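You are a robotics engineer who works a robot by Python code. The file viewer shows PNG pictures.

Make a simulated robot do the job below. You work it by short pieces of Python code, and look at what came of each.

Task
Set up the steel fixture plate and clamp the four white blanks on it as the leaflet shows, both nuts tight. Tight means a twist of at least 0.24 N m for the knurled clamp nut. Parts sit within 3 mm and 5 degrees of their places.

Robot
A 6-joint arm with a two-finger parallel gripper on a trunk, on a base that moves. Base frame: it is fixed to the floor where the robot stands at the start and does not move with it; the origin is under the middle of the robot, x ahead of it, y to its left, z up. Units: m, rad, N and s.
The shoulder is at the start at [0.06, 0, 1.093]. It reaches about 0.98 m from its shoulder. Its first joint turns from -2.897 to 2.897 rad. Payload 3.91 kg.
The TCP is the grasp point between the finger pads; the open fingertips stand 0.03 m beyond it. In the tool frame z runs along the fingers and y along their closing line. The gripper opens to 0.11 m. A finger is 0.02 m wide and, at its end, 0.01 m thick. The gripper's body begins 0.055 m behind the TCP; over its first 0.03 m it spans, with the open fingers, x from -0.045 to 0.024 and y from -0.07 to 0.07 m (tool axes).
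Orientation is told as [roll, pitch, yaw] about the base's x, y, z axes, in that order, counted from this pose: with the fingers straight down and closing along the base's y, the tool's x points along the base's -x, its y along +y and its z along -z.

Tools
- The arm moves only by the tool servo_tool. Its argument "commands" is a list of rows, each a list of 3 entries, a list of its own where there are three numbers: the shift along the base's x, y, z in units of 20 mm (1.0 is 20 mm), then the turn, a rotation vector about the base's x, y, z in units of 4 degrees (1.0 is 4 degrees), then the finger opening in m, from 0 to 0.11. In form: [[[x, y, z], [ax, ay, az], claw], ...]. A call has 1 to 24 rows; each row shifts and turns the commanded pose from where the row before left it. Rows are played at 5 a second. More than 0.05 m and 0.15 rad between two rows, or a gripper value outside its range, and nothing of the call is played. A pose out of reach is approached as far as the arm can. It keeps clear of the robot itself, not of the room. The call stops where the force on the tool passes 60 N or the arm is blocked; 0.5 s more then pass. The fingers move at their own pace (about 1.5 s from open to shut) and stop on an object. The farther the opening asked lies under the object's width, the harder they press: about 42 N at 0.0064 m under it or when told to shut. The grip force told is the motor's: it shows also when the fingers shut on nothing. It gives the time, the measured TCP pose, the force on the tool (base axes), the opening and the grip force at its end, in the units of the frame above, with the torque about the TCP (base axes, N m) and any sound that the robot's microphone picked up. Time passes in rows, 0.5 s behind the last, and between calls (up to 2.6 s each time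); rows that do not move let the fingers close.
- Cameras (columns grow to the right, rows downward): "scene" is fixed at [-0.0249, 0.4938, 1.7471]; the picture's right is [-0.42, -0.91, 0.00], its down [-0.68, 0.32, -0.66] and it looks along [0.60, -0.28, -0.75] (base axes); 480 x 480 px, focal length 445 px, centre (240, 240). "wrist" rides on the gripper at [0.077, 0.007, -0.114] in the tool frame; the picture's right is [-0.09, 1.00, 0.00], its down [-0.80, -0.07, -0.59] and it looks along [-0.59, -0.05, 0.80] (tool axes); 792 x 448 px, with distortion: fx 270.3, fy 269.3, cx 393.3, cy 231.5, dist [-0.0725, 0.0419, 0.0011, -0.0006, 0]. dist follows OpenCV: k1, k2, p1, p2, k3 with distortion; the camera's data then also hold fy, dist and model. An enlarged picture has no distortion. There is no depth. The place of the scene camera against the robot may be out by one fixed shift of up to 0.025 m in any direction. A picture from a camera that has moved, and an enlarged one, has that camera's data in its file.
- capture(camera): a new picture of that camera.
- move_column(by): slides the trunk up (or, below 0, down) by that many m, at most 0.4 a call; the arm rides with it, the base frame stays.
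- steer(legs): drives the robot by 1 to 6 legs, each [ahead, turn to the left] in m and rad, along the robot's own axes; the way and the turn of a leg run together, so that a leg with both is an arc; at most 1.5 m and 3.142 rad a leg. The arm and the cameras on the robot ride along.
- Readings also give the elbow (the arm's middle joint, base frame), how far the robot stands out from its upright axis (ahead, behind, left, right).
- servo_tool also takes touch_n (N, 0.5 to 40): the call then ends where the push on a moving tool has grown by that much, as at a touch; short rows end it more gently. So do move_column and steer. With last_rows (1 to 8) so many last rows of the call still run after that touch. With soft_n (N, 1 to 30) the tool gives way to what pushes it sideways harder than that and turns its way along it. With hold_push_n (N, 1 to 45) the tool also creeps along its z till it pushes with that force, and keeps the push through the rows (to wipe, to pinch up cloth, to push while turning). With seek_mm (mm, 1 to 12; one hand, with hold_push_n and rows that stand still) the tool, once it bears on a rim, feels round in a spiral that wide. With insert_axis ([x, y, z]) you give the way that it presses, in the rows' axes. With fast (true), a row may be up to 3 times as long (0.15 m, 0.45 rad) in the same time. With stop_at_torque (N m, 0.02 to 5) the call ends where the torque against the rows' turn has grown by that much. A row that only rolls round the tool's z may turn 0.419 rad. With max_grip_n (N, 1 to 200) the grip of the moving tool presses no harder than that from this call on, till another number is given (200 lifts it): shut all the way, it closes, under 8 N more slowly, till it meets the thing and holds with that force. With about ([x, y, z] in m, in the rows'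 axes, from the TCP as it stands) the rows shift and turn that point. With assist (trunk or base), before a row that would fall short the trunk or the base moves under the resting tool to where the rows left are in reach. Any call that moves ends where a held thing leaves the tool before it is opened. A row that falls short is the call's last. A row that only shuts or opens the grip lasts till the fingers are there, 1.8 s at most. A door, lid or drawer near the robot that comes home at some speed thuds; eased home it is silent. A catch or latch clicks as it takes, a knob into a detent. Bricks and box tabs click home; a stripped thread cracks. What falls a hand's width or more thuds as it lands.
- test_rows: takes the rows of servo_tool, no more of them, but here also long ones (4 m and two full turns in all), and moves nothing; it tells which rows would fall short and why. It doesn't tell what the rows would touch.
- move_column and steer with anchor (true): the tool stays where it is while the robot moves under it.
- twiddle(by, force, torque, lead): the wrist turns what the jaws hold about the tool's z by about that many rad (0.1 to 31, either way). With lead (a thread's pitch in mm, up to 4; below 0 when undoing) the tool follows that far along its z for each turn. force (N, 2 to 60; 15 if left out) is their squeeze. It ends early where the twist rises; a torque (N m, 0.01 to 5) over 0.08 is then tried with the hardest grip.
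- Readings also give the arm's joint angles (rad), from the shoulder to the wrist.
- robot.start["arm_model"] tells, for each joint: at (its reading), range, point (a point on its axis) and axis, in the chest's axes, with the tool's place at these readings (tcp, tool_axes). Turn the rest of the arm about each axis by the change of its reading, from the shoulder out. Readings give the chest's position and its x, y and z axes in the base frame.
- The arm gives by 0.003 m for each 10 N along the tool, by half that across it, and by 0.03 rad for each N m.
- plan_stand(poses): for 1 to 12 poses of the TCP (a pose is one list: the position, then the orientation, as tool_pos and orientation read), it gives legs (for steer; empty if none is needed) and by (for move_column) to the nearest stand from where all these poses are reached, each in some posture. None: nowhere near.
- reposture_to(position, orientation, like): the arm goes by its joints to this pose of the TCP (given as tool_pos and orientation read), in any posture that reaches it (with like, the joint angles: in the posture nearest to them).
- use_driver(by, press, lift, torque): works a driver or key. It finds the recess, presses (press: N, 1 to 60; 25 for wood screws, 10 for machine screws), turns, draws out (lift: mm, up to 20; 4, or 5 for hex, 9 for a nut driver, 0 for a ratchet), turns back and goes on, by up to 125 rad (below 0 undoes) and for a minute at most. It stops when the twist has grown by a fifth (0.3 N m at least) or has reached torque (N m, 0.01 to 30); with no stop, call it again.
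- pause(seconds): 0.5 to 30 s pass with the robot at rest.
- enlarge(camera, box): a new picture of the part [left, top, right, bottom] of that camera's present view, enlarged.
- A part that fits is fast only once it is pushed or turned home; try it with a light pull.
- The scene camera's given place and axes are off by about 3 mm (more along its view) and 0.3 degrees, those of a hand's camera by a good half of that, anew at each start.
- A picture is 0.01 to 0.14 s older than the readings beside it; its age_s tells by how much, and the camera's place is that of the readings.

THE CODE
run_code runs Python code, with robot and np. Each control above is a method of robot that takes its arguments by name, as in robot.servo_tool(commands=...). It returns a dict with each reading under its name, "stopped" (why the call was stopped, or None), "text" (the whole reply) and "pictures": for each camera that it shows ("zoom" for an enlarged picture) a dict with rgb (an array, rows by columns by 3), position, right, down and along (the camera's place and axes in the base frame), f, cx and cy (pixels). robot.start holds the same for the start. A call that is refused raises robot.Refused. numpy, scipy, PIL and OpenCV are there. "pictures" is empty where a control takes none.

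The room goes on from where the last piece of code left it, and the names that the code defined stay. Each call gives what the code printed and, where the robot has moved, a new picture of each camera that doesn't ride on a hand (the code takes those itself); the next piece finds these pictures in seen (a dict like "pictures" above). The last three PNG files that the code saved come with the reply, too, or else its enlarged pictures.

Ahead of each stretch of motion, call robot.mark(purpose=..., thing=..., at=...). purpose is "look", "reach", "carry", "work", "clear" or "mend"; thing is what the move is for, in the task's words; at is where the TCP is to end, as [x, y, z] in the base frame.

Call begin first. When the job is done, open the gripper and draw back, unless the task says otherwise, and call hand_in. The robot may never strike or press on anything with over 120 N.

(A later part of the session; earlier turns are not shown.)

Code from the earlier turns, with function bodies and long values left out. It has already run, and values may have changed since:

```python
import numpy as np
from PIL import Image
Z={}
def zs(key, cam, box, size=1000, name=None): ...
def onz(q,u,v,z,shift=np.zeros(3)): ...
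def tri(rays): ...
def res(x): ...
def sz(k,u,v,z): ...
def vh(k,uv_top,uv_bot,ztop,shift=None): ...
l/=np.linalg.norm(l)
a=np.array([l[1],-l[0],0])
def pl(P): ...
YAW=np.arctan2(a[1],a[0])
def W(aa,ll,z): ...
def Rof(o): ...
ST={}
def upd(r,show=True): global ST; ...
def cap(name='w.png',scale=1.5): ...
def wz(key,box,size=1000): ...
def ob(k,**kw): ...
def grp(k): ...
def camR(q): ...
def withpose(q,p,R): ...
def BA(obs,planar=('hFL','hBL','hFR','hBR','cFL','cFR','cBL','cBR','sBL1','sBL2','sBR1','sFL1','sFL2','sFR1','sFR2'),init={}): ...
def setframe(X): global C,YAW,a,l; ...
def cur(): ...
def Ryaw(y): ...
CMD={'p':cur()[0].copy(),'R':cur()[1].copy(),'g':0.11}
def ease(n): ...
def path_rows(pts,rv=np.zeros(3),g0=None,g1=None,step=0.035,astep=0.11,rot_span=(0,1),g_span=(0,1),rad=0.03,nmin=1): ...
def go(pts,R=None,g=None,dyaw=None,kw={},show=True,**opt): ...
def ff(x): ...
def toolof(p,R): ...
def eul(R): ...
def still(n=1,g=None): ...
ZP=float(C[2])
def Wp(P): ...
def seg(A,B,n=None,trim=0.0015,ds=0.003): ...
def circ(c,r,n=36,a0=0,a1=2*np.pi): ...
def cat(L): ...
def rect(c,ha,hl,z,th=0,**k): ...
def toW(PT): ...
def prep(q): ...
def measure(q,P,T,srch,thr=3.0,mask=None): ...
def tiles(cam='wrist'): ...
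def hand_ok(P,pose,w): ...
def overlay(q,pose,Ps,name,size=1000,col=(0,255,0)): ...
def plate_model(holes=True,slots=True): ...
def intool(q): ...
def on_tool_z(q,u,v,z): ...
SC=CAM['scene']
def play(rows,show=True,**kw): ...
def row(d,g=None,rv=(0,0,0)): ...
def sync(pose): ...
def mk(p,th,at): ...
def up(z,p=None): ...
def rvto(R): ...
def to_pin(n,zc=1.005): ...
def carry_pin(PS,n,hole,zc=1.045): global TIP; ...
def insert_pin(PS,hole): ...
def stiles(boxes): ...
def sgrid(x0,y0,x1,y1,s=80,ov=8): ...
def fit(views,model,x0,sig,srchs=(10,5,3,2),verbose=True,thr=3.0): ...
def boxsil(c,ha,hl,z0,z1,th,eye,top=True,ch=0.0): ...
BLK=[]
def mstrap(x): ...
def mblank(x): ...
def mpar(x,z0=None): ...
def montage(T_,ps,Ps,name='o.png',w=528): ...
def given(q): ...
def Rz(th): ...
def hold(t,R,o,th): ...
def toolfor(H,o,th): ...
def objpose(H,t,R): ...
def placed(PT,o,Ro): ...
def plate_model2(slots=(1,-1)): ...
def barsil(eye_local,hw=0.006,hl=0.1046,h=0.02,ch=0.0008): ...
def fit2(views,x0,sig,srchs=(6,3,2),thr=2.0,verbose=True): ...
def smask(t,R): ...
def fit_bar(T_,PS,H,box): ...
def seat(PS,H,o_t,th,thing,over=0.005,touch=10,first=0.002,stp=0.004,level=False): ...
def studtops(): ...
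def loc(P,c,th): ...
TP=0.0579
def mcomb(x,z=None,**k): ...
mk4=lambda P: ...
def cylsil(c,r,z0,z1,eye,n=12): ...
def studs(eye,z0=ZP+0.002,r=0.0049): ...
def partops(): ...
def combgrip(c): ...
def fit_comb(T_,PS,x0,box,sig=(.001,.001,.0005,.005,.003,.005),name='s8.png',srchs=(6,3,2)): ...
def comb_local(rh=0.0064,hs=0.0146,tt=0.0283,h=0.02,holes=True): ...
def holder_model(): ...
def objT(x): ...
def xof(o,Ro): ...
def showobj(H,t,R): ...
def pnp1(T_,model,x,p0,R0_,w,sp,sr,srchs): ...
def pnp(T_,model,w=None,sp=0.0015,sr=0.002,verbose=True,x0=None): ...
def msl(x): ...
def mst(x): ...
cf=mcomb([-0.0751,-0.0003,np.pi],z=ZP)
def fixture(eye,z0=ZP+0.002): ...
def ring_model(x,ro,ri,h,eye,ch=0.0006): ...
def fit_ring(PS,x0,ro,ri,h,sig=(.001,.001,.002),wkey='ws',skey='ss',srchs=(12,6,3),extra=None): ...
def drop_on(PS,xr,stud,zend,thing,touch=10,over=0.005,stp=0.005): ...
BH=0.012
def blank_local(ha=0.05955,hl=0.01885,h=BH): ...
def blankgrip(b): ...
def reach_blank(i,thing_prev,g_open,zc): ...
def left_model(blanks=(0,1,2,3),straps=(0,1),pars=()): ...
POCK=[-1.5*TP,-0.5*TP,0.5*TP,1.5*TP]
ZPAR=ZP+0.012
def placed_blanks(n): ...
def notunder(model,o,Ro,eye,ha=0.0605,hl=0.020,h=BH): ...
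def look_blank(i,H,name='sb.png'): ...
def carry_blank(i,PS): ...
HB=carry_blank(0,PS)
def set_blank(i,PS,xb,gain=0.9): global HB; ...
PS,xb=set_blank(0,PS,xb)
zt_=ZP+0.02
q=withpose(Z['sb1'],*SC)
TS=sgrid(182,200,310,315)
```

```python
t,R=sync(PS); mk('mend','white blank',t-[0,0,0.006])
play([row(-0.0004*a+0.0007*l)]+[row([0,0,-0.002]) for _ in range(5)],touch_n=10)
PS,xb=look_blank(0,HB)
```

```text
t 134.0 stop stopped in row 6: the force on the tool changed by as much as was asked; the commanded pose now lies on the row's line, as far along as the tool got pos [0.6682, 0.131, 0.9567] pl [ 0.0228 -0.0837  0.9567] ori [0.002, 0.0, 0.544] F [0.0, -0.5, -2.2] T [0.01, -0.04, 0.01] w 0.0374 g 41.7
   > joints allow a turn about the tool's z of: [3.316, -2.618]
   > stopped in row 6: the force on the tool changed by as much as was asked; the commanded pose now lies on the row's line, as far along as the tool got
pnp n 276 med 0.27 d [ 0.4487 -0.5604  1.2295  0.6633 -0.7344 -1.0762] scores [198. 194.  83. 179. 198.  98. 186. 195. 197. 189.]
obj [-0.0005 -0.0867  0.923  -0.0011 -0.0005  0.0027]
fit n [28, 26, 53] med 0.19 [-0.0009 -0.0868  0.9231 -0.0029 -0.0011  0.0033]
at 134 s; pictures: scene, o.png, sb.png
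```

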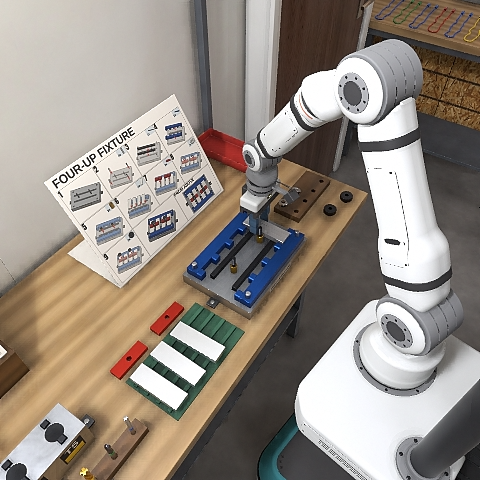

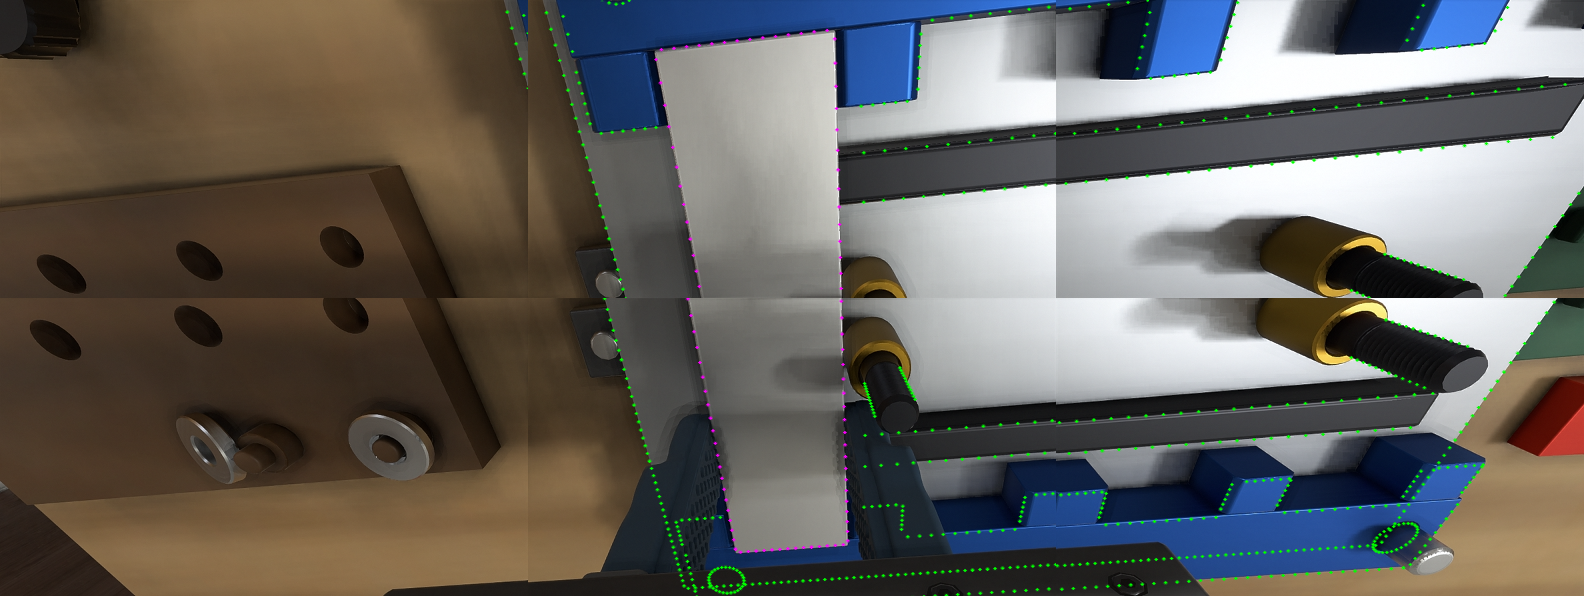

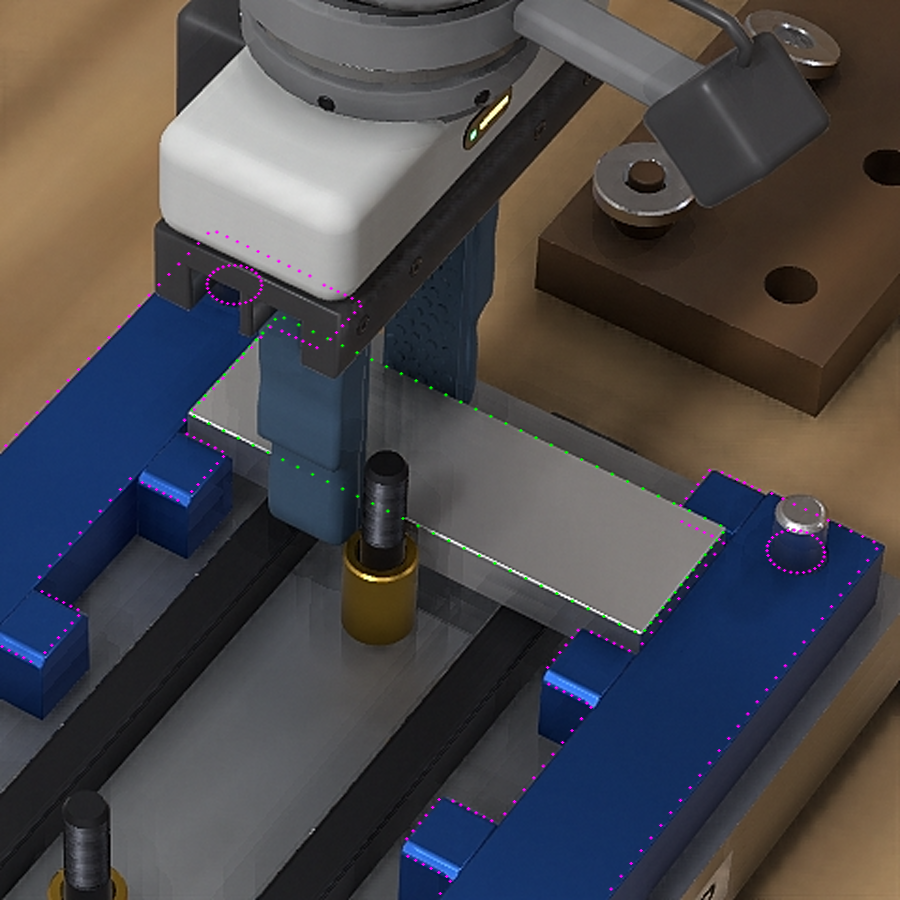

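```python
sync(PS)
PS=reach_blank(1,'white blank',0.046,1.015)
TS=sgrid(182,200,310,315)
for x0 in ([0.0745,0.0003,0],[-0.0755,-0.0003,np.pi]):
    fit([(q_,SC) for q_ in TS],lambda x:mcomb(x,z=ZP),x0,[.001,.001,.005],srchs=(4,2))
zs('ss','scene',[215,195,315,295]);
```

```text
t 138.2 stop None pos [0.4604, 0.4019, 0.9388] pl [-0.0158  0.2555  0.9388] ori [-0.003, 0.001, 0.579] F [-0.3, 0.1, -0.1] T [0.01, 0.0, -0.04] w 0.0474 g 0.0
   > joints allow a turn about the tool's z of: [2.618, -3.316]
pnp n 271 med 0.39 d [ 1.1951 -0.5357  1.5178 -0.8203  1.4917  0.7039] scores [187. 182. 184. 197. 184.  51. 172. 200. 195. 179.]
[-0.0176  0.252   0.9395] [-0.0012  0.0031 -0.0025] tgt in tool [-0.0015  0.0003  0.0129]
fit n 89 med 0.39 [0.0746 0.0005 0.0063]
fit n 401 med 0.48 [-0.0759 -0.0003  3.137 ]
at 138 s; pictures: scene, o.png, ss.png
```

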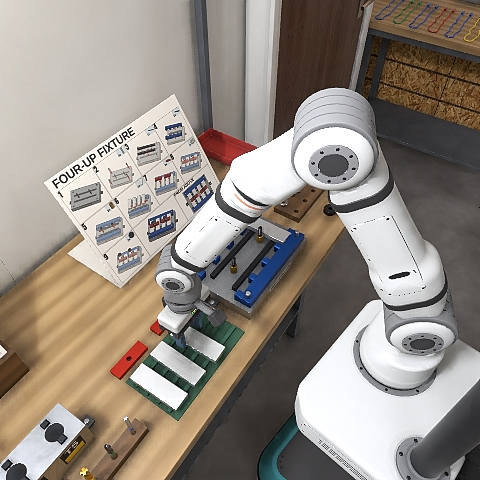

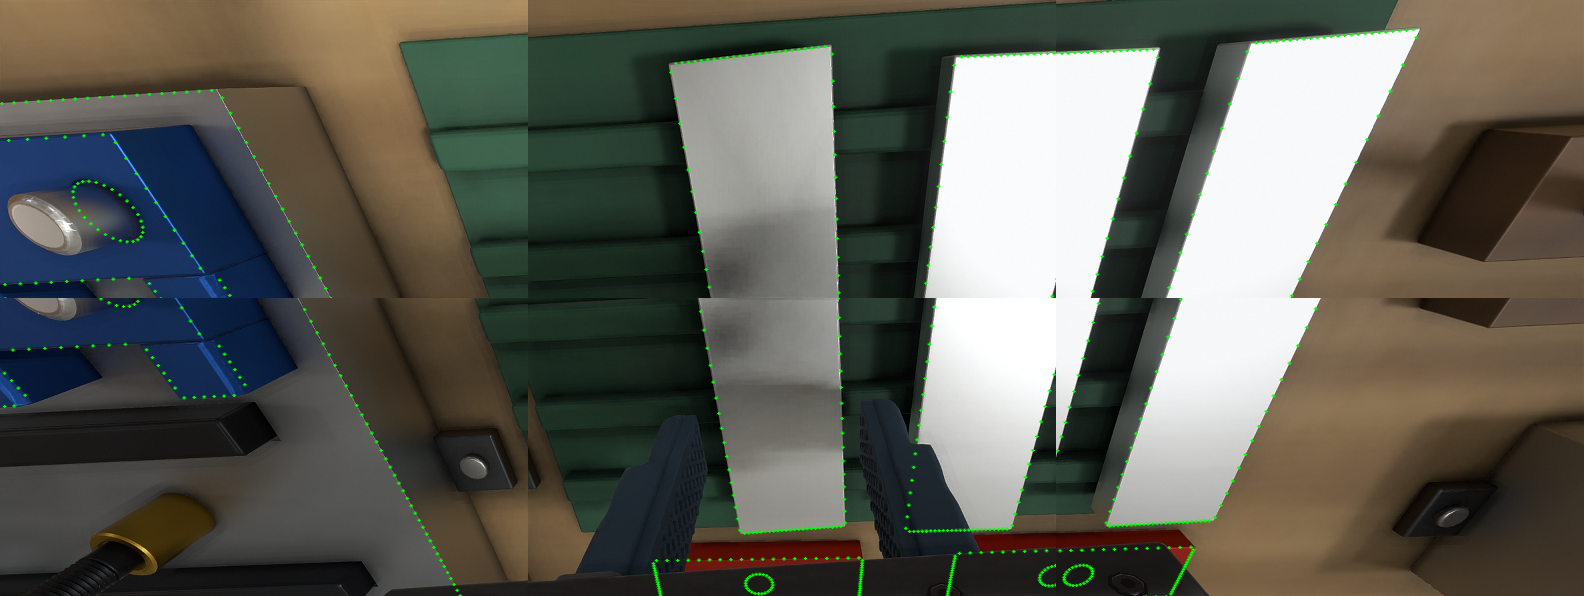

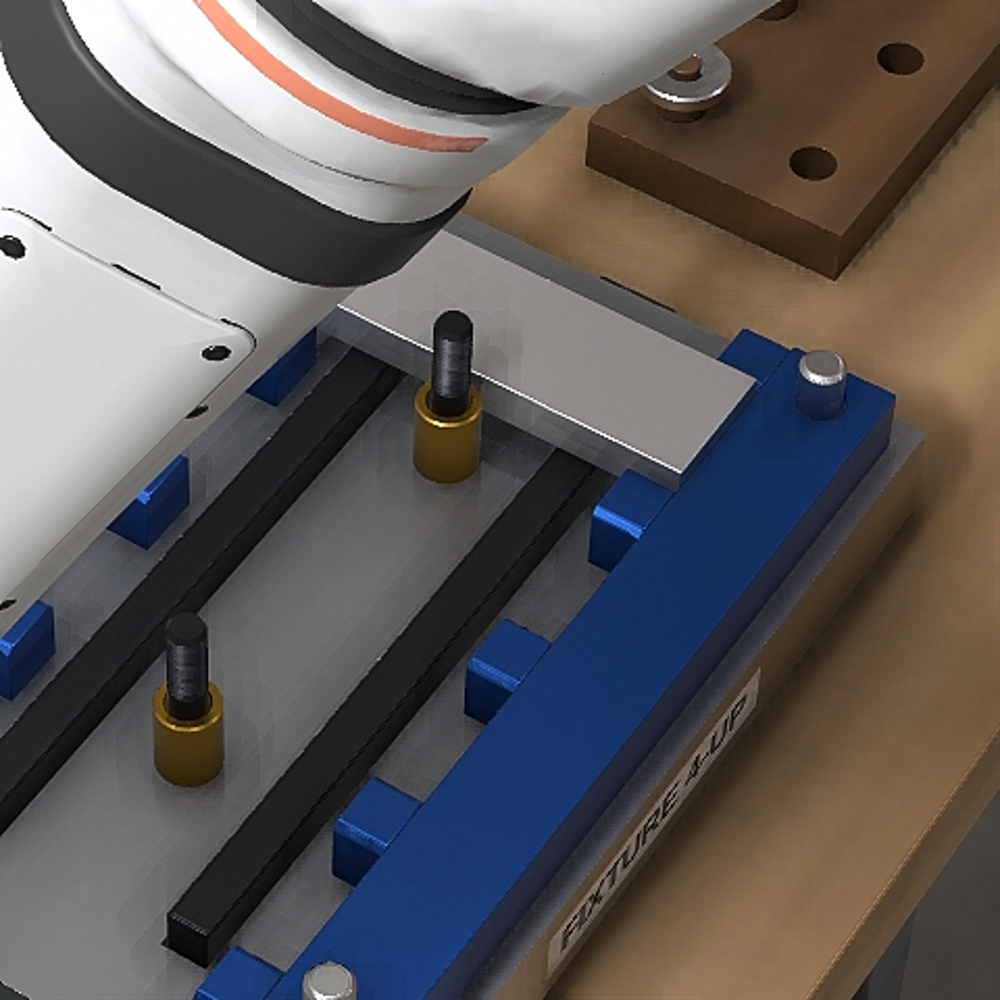

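```python
def comb_local(rh=0.0064,hs=0.0146,tt=0.0286,h=0.02,holes=True):
    L=[seg((hs,-0.1235,h),(hs,0.1235,h),60),seg((-hs,0.1237,h),(hs,0.1237,h),10),seg((-hs,-0.1237,h),(hs,-0.1237,h),10)]
    for k in range(-2,3):
        L.append(seg((-tt,k*TP-0.007,h),(-tt,k*TP+0.007,h),6,trim=0.001))
        for s in (1,-1): L.append(seg((-tt,k*TP+s*0.009,h-0.0018),(-hs,k*TP+s*0.009,h-0.0018),6,trim=0.002))
    for k in range(-2,2): L.append(seg((-hs,k*TP+0.0095,h),(-hs,(k+1)*TP-0.0095,h),10))
    return cat(L)
XCB=[0.0745,0.0003,0.001]; XCF=[-0.0756,-0.0002,np.pi-0.004]
cb=mcomb(XCB,z=ZP); cf=mcomb(XCF,z=ZP)
def pocket(i,PS,xb):
    """ends of pocket i and of the held blank, both from the same wrist view."""
    T_=[dict(robot.enlarge(camera='wrist',box=b)['pictures']['zoom']) for b in ([270,0,490,124],[300,190,480,292])]
    o,Ro=objT(xb); out=[]
    for s,q in ((-1,T_[0]),(1,T_[1])):
        m=lambda x: toW(cat([seg((x[0]+x[1]*k*0.02,POCK[i]+k*0.02,ZP+0.0199),(x[0]+x[1]*k*0.042,POCK[i]+k*0.042,ZP+0.0199),25) for k in(1,-1)]))
        mf=lambda P: hand_ok(P,PS,ST['gripper_width'])
        out.append(fit([(q,PS,mf)],m,[s*0.0605-0.0005,0],[.001,.003],srchs=(6,3,2),verbose=False)[0])
    mb=lambda x: placed(cat([seg((x[0],-0.017,BH),(x[0],0.017,BH),25),seg((x[1],-0.017,BH),(x[1],0.017,BH),25)]),o,Ro)
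    e=fit([(q,PS) for q in T_],mb,[-0.0597,0.0597],[.001,.001],srchs=(6,3,2),verbose=False)+xb[0]
    print('pocket',np.array(out)*1000,'blank',e*1000)
    ims=[overlay(q,PS,[np.vstack([toW(seg((v,POCK[i]-0.04,ZP+0.02),(v,POCK[i]+0.04,ZP+0.02),40))[0] for v in out]),mb(e-xb[0])[0]],'pk.png',1000) for q in T_]
    Image.fromarray(np.vstack(ims)).save('pk.png')
    return np.mean(out)-np.mean(e)
HB=carry_blank(1,PS)
PS,xb=look_blank(1,HB)
da=pocket(1,PS,xb); print(da)
```

```text
t 139.8 stop None pos [0.4612, 0.4023, 0.9291] pl [-0.0149  0.2554  0.9291] ori [0.003, -0.005, 0.583] F [0.9, -0.5, -0.5] T [-0.04, 0.0, 0.03] w 0.0374 g 41.7
   > mean force: [0.11, 0.14, 0.58]
   > joints allow a turn about the tool's z of: [2.618, -3.316]
t 143.1 stop None pos [0.6386, 0.1809, 0.9712] pl [ 0.0231 -0.0257  0.9712] ori [0.0, -0.005, 0.546] F [-0.2, 0.2, -1.4] T [-0.02, -0.01, 0.03] w 0.0374 g 41.5
   > joints allow a turn about the tool's z of: [3.142, -2.793]
pnp n 262 med 0.2 d [ 0.2545  0.9876  0.1061  0.8517 -0.553  -2.9575] scores [196. 202. 198. 212. 191. 114. 191. 212. 201. 200.]
obj [-0.0003 -0.0286  0.9383 -0.0025 -0.0035  0.0018]
fit n [35, 23, 51] med 0.36 [-0.0009 -0.0286  0.9373 -0.0031 -0.0022  0.0057]
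pocket [-61.1414  60.0565] blank [-60.4279  58.88  ]
0.00023155712461457242
at 143 s; pictures: scene, o.png, sb.png, pk.png
```

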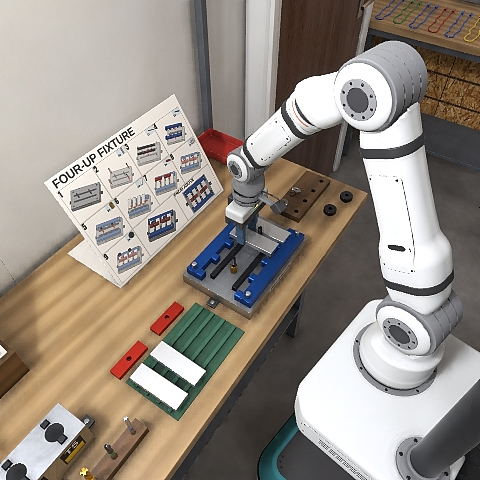

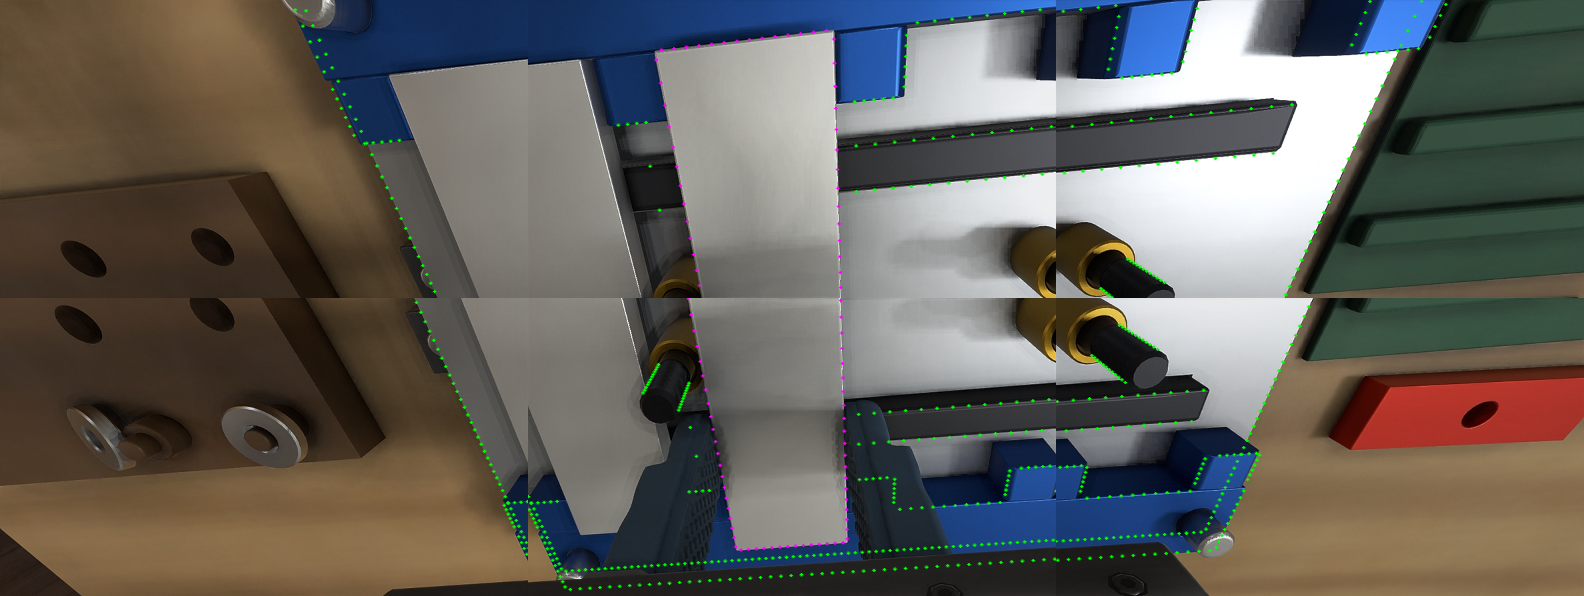

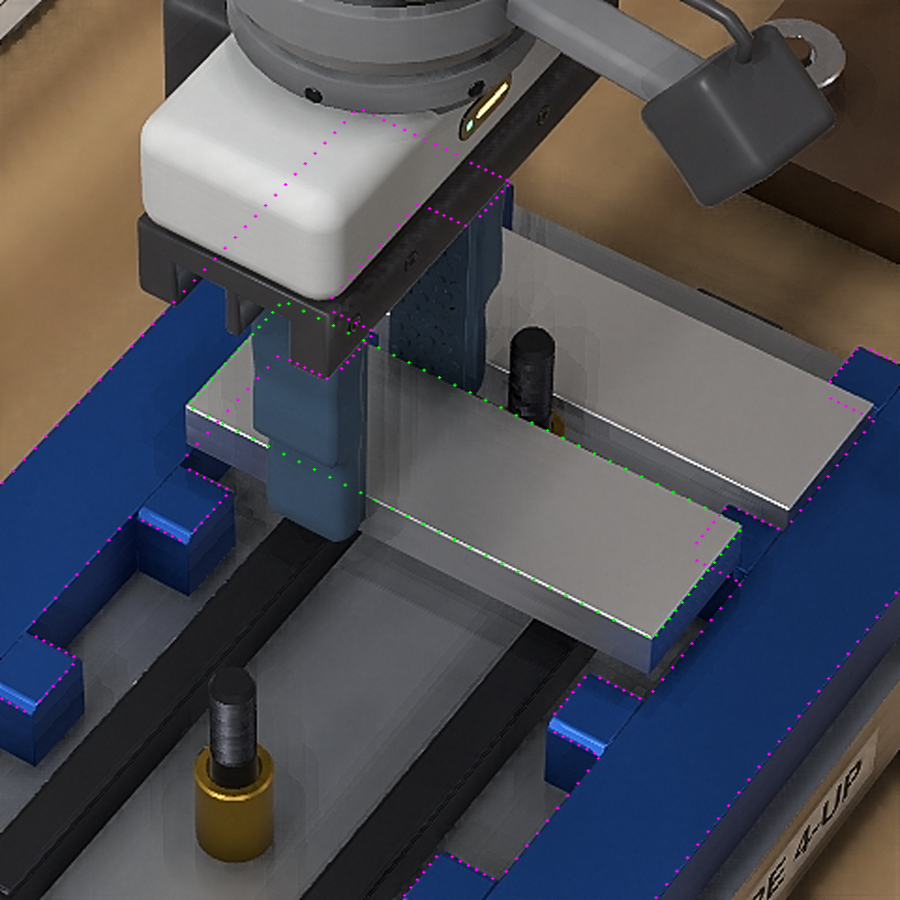

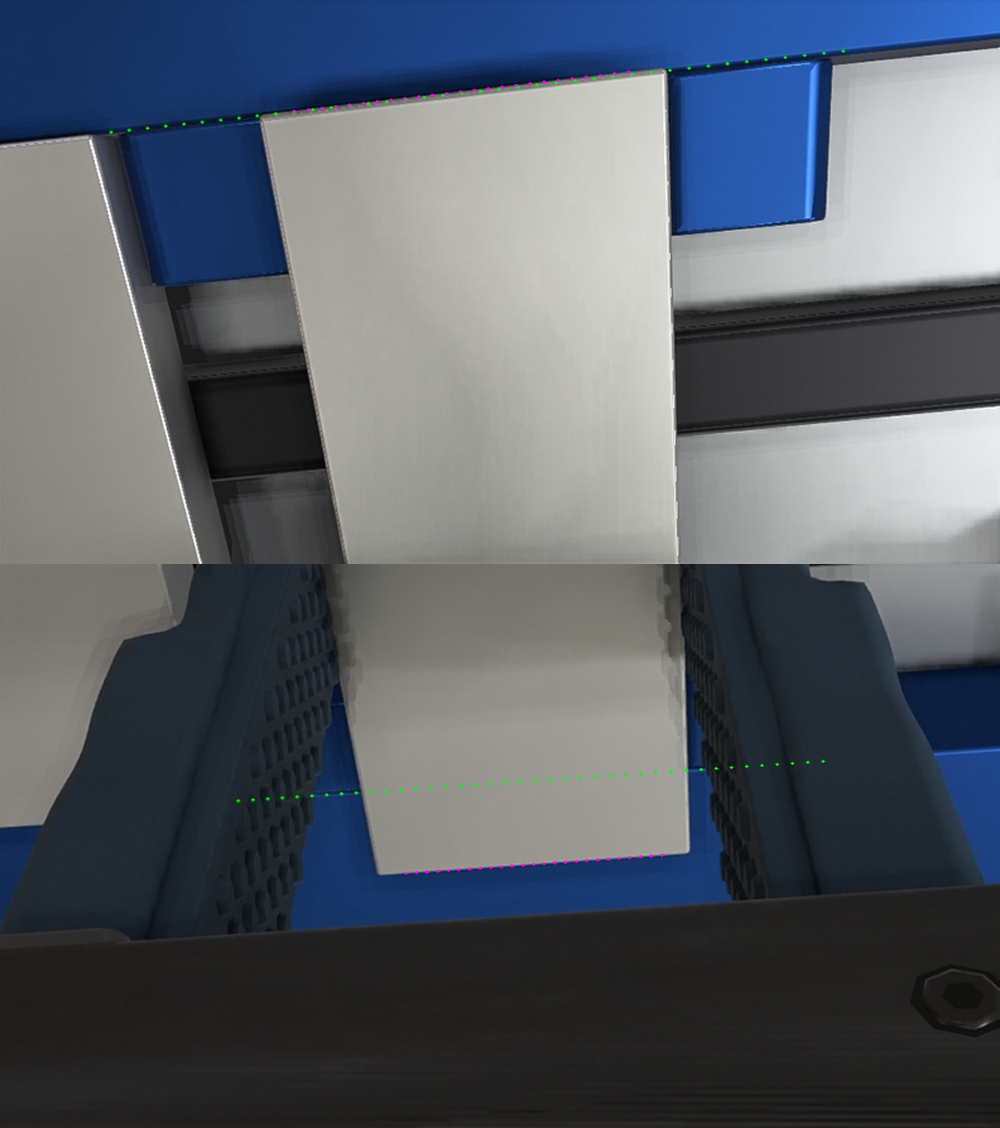

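```python
def set_blank(i,PS,xb,da):
    global HB
    t,R=sync(PS); oo=objT(xb); HB=(R.T@(oo[0]-t),R.T@oo[1])
    rv=np.array([0,0,-xb[5]*0.6]) if abs(xb[5])>0.006 else np.zeros(3)
    d=da*a+(POCK[i]-xb[1])*0.85*l+[0,0,ZPAR-xb[2]]
    d=d+np.cross(rv,t-oo[0]); print('d',d,rv); mk('carry','white blank',t+d)
    n=int(np.ceil((-d[2]-0.002+0.005)/0.004))
    play([row([d[0],d[1],-0.002],rv=rv)]+[row([0,0,-0.004]) for _ in range(n)],touch_n=9)
    return look_blank(i,HB)
PS,xb=set_blank(1,PS,xb,0.0002)
```

```text
d [ 0.0003 -0.0002 -0.0145] [0. 0. 0.]
t 144.7 stop stopped in row 6: the force on the tool changed by as much as was asked; the commanded pose now lies on the row's line, as far along as the tool got pos [0.6401, 0.1816, 0.9621] pl [ 0.0248 -0.0259  0.9621] ori [-0.002, -0.016, 0.543] F [0.2, -0.8, 1.0] T [0.03, 0.0, -0.01] w 0.0374 g 41.9
   > joints allow a turn about the tool's z of: [3.142, -2.793]
   > stopped in row 6: the force on the tool changed by as much as was asked; the commanded pose now lies on the row's line, as far along as the tool got
pnp n 251 med 0.21 d [-0.8791  0.8211  0.2603  1.9135 -0.9493 -2.0044] scores [189. 194.  30. 159.  97. 191. 195.  95. 202. 194.]
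obj [ 0.0004 -0.0291  0.9277 -0.0042 -0.0131  0.0045]
fit n [26, 17, 18] med 0.41 [ 0.0006 -0.029   0.9265 -0.0045 -0.0144  0.0067]
at 145 s; pictures: scene, o.png, sb.png
```

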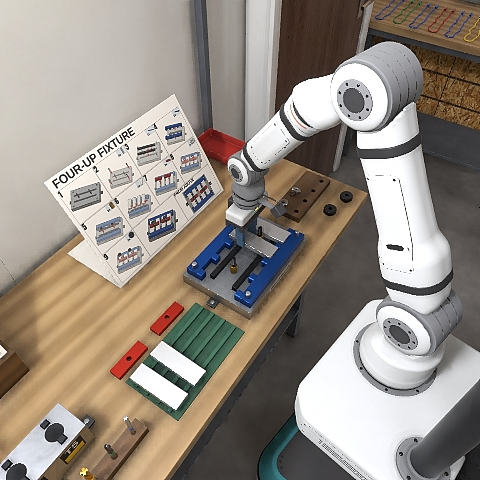

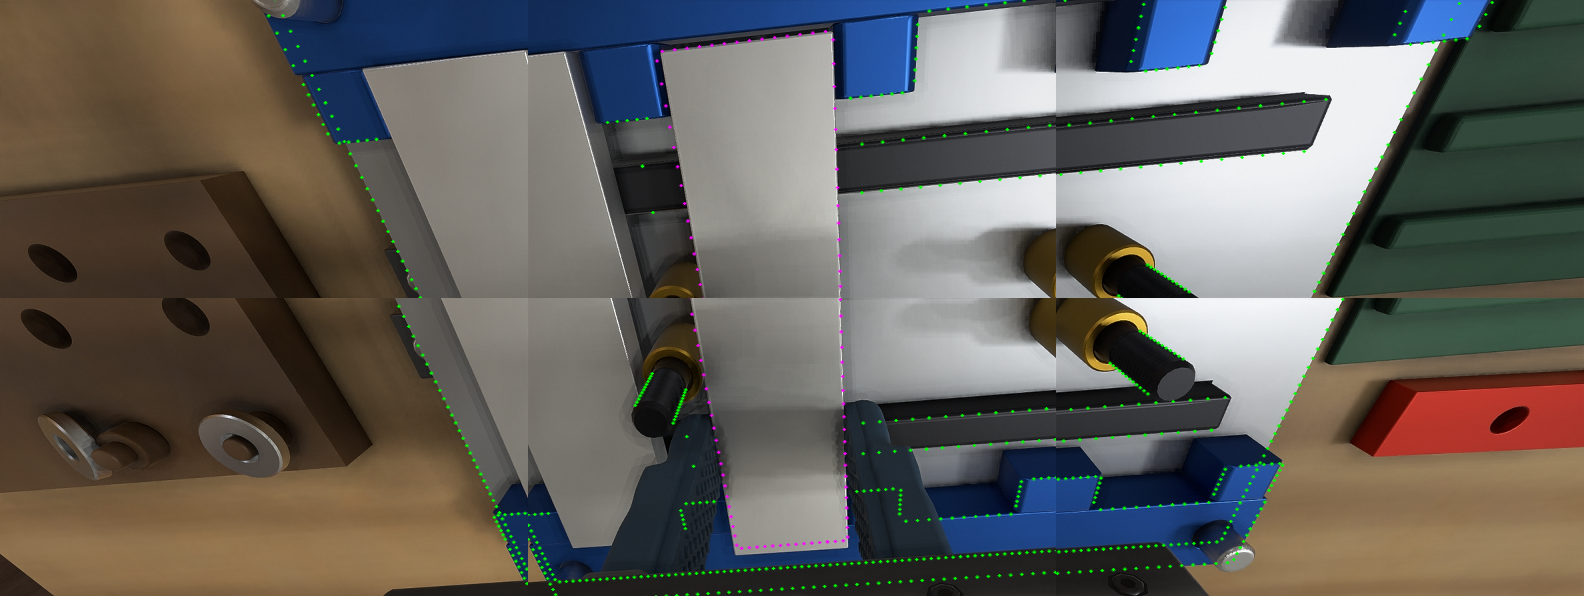

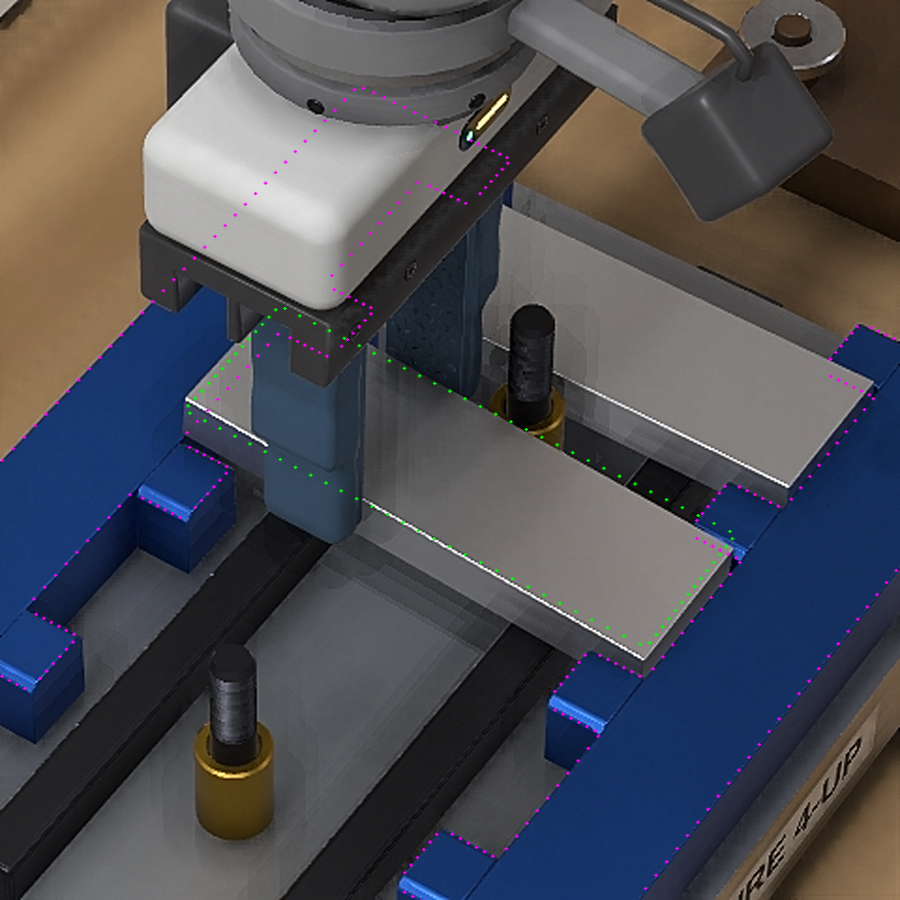

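```python
t,R=toolof(*PS); TS=stiles([[212,200,292,280]]); m=blank_local()
xb=fit2([(q,PS,m,lambda P:hand_ok(P,PS,0.04)) for q in tiles()]+[(TS[0],SC,m,smask(t,R))],[0.001,-0.029,0.9252,-0.004,-0.07,0.004],[.001,.001,.001,.003,.02,.006],srchs=(8,4,2))
overlay(TS[0],SC,[placed(m,*objT(xb))[0]],'sb.png',900)
da=pocket(1,PS,xb)
o,Ro=objT(xb); print([pl(o+Ro@[s*0.0598,0,z]) for s in(1,-1) for z in (0,BH)])
```

```text
fit n [0, 36, 0, 0, 30, 0, 53] med 0.18 [ 0.001  -0.029   0.9261 -0.0057 -0.079   0.0036]
pocket [-61.1569  60.0672] blank [-58.5408  61.2933]
[array([ 0.0606, -0.0288,  0.9308]), array([ 0.0597, -0.0287,  0.9428]), array([-0.0586, -0.0293,  0.9214]), array([-0.0595, -0.0292,  0.9333])]
at 145 s; pictures: sb.png, pk.png
```

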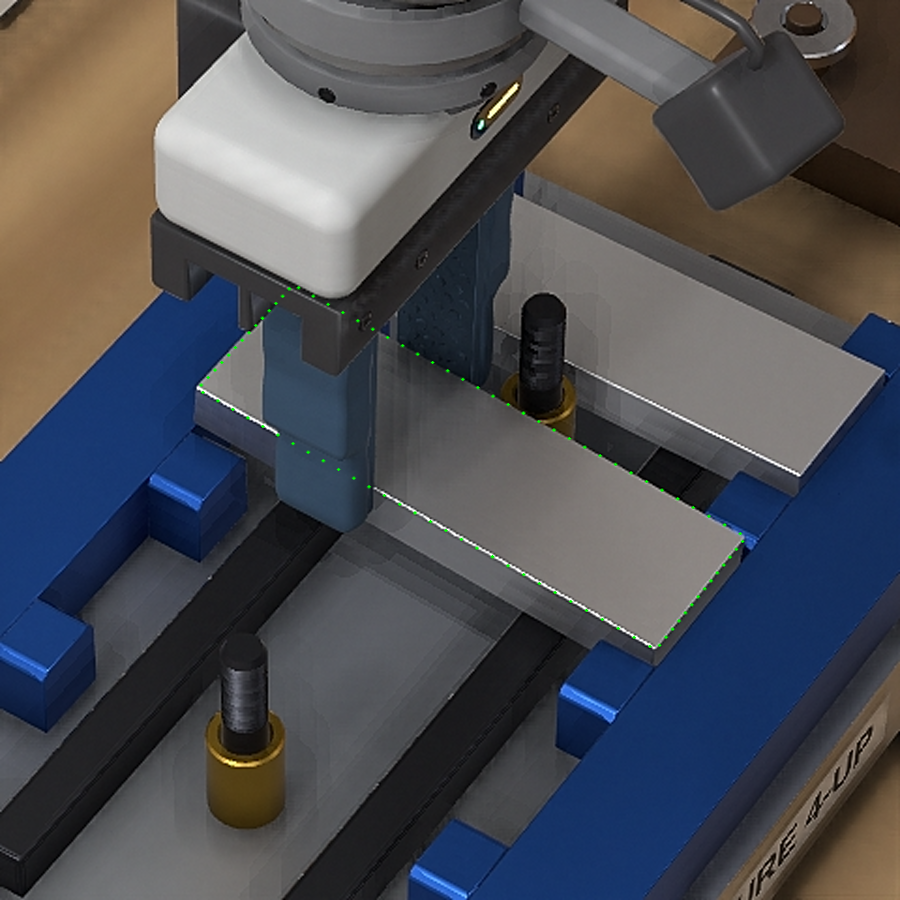

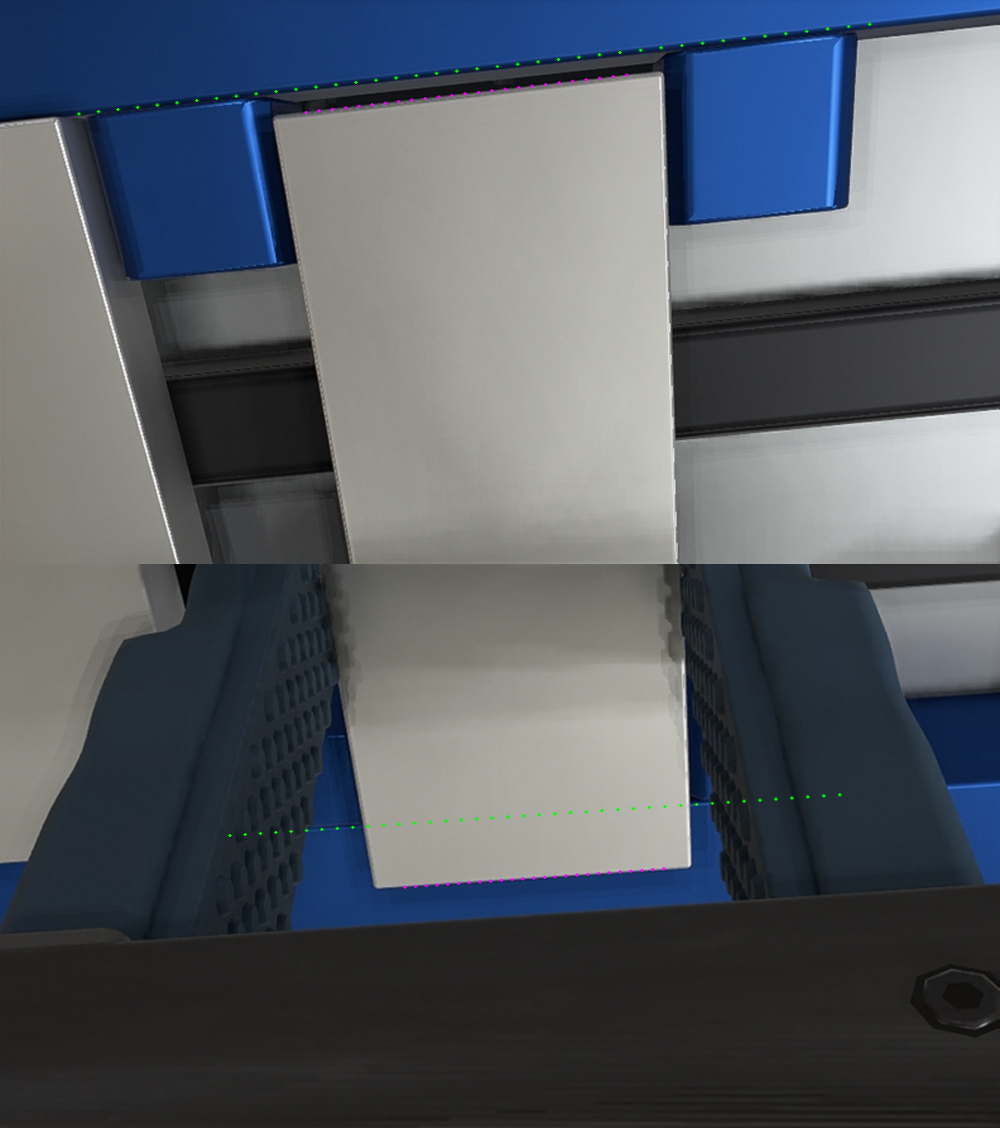

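```python
t,R=sync(PS); mk('mend','white blank',t-[0,0,0.005]-0.0013*a)
play([row(-0.0014*a),row([0,0,0])]+[row([0,0,-0.002]) for _ in range(5)],touch_n=15)
oo=objT(xb); HB=(R.T@(oo[0]-t)-[0,0,0.0015],np.diag([-1.,1,-1]))
PS,xb=look_blank(1,HB)
```

```text
t 146.4 stop None pos [0.6387, 0.1811, 0.9575] pl [ 0.0233 -0.0256  0.9575] ori [-0.004, -0.001, 0.545] F [2.6, 0.6, 11.1] T [-0.09, 0.14, 0.07] w 0.0374 g 42.0
   > joints allow a turn about the tool's z of: [3.142, -2.793]
pnp n 245 med 0.19 d [ 0.4119  0.4067 -0.2147  0.19   -0.8201  0.2479] scores [171. 175. 175. 175. 171. 182. 189. 173.]
obj [-0.0004 -0.0286  0.9227 -0.003   0.0006  0.0015]
fit n [29, 23, 46] med 0.21 [-0.001  -0.0286  0.923  -0.0043  0.0019  0.0059]
at 146 s; pictures: scene, o.png, sb.png
```

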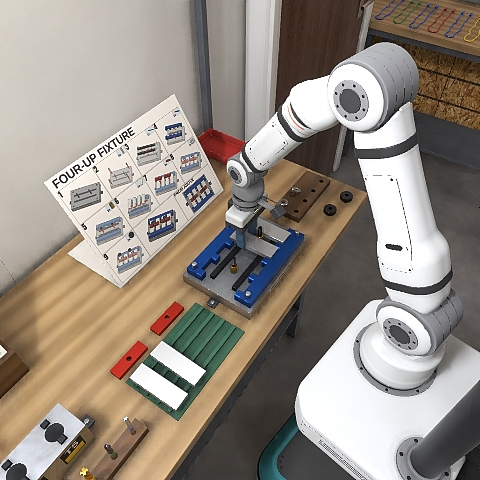

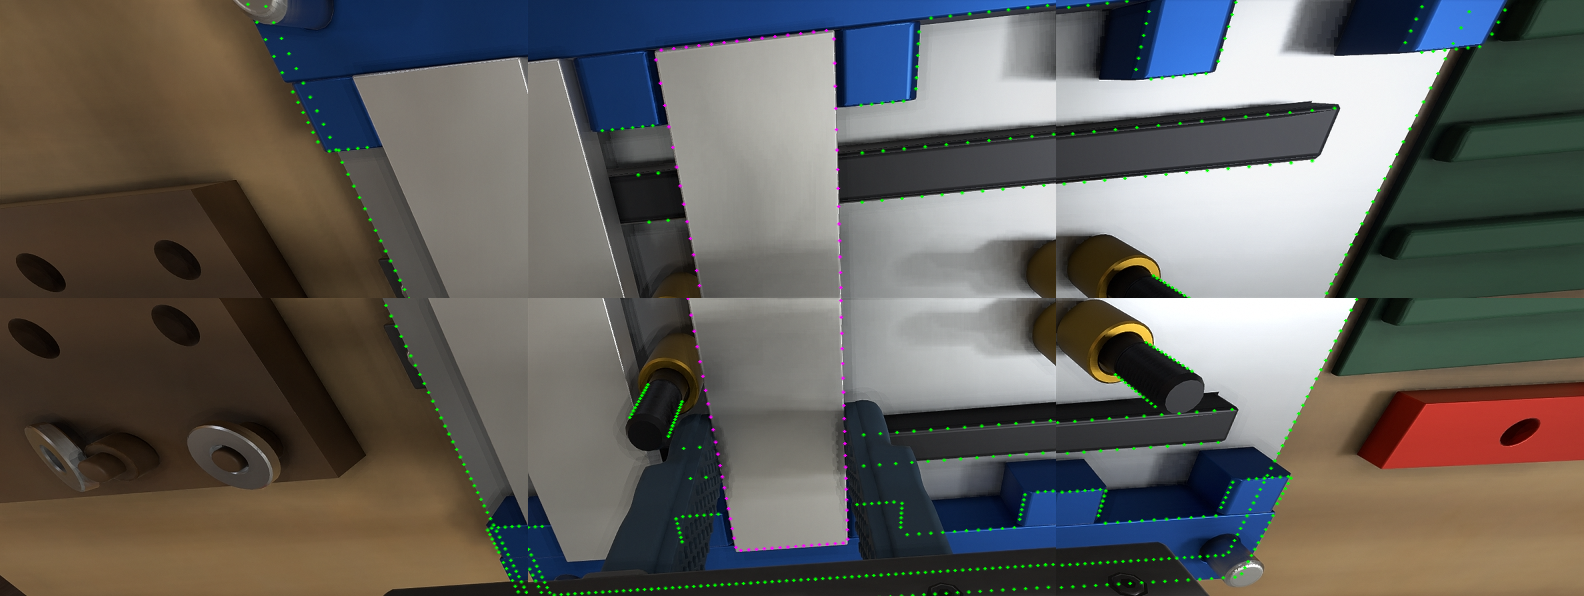

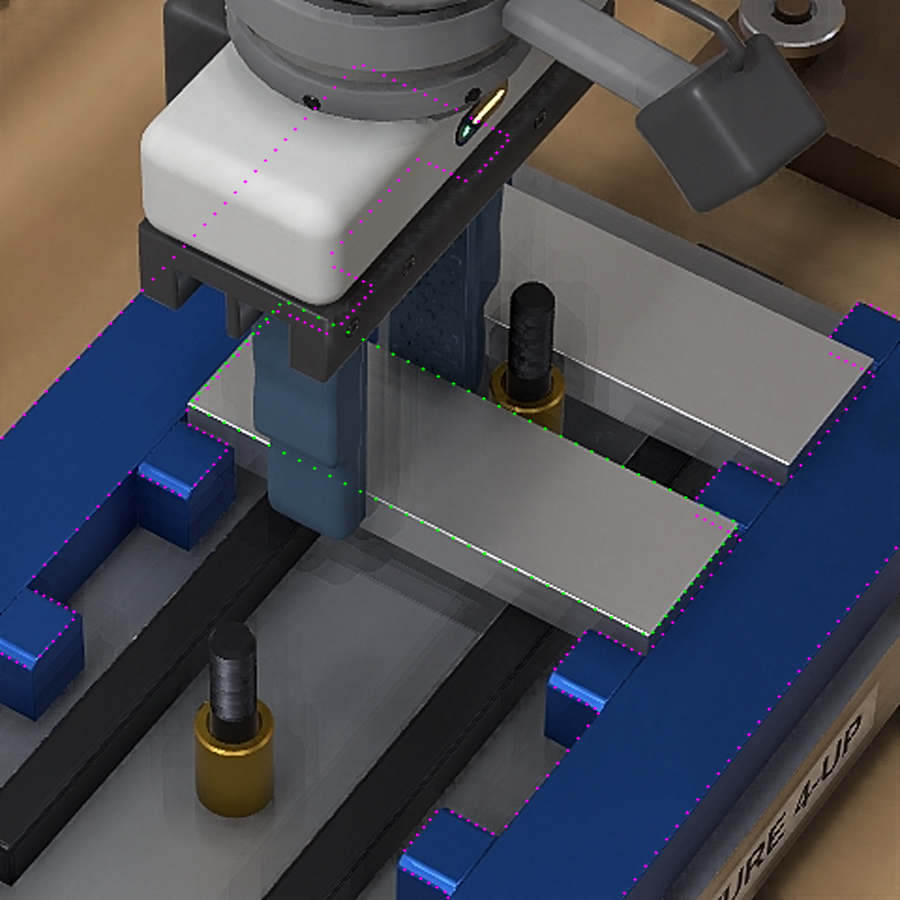

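```python
def reach_blank(i,thing_prev,g_open,zc,relief=0.0):
    mk('clear',thing_prev,up(zc-0.025))
    p=CMD['p'].copy()
    play(([row([0,0,relief])] if relief else [])+still(1,g_open),show=False); CMD['p']=p
    b=BLK[i]; tgt=blankgrip(b); Rt=Ryaw(YAW+b[2]); mk('reach','white blank',tgt)
    go([up(zc),up(zc-0.008,tgt),tgt+[0,0,0.013]],R=Rt,g=0.048,g0=g_open,g_span=(0.3,0.6),step=0.032,rad=0.022,rot_span=(0.25,0.8))
    T_=tiles(); mdl=left_model(blanks=range(i,4)); ps=pnp(T_,mdl); t,R=toolof(*ps); print(pl(t),eul(R)-[0,0,YAW+b[2]],'tgt in tool',R.T@(tgt-t))
    montage(T_,ps,mdl[0]); return ps
sync(PS)
PS=reach_blank(2,'white blank',0.046,1.015,relief=0.0033)
zs('ss','scene',[215,205,315,305]);
```

```text
t 150.6 stop None pos [0.4317, 0.4547, 0.9382] pl [-0.0132  0.3155  0.9382] ori [0.0, -0.006, 0.527] F [-0.4, -0.4, -0.4] T [-0.01, -0.04, 0.01] w 0.0475 g 0.0
   > joints allow a turn about the tool's z of: [2.443, -3.491]
pnp n 201 med 0.21 d [ 0.966  -2.0065 -0.0492  0.0494 -0.4261  1.1364] scores [140.  65.  83. 148. 136.  73.  87. 172.  76.  89.]
[-0.0145  0.312   0.9377] [-0.0007 -0.0049 -0.0006] tgt in tool [-0.0013  0.0019  0.0111]
at 151 s; pictures: scene, o.png, ss.png
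```

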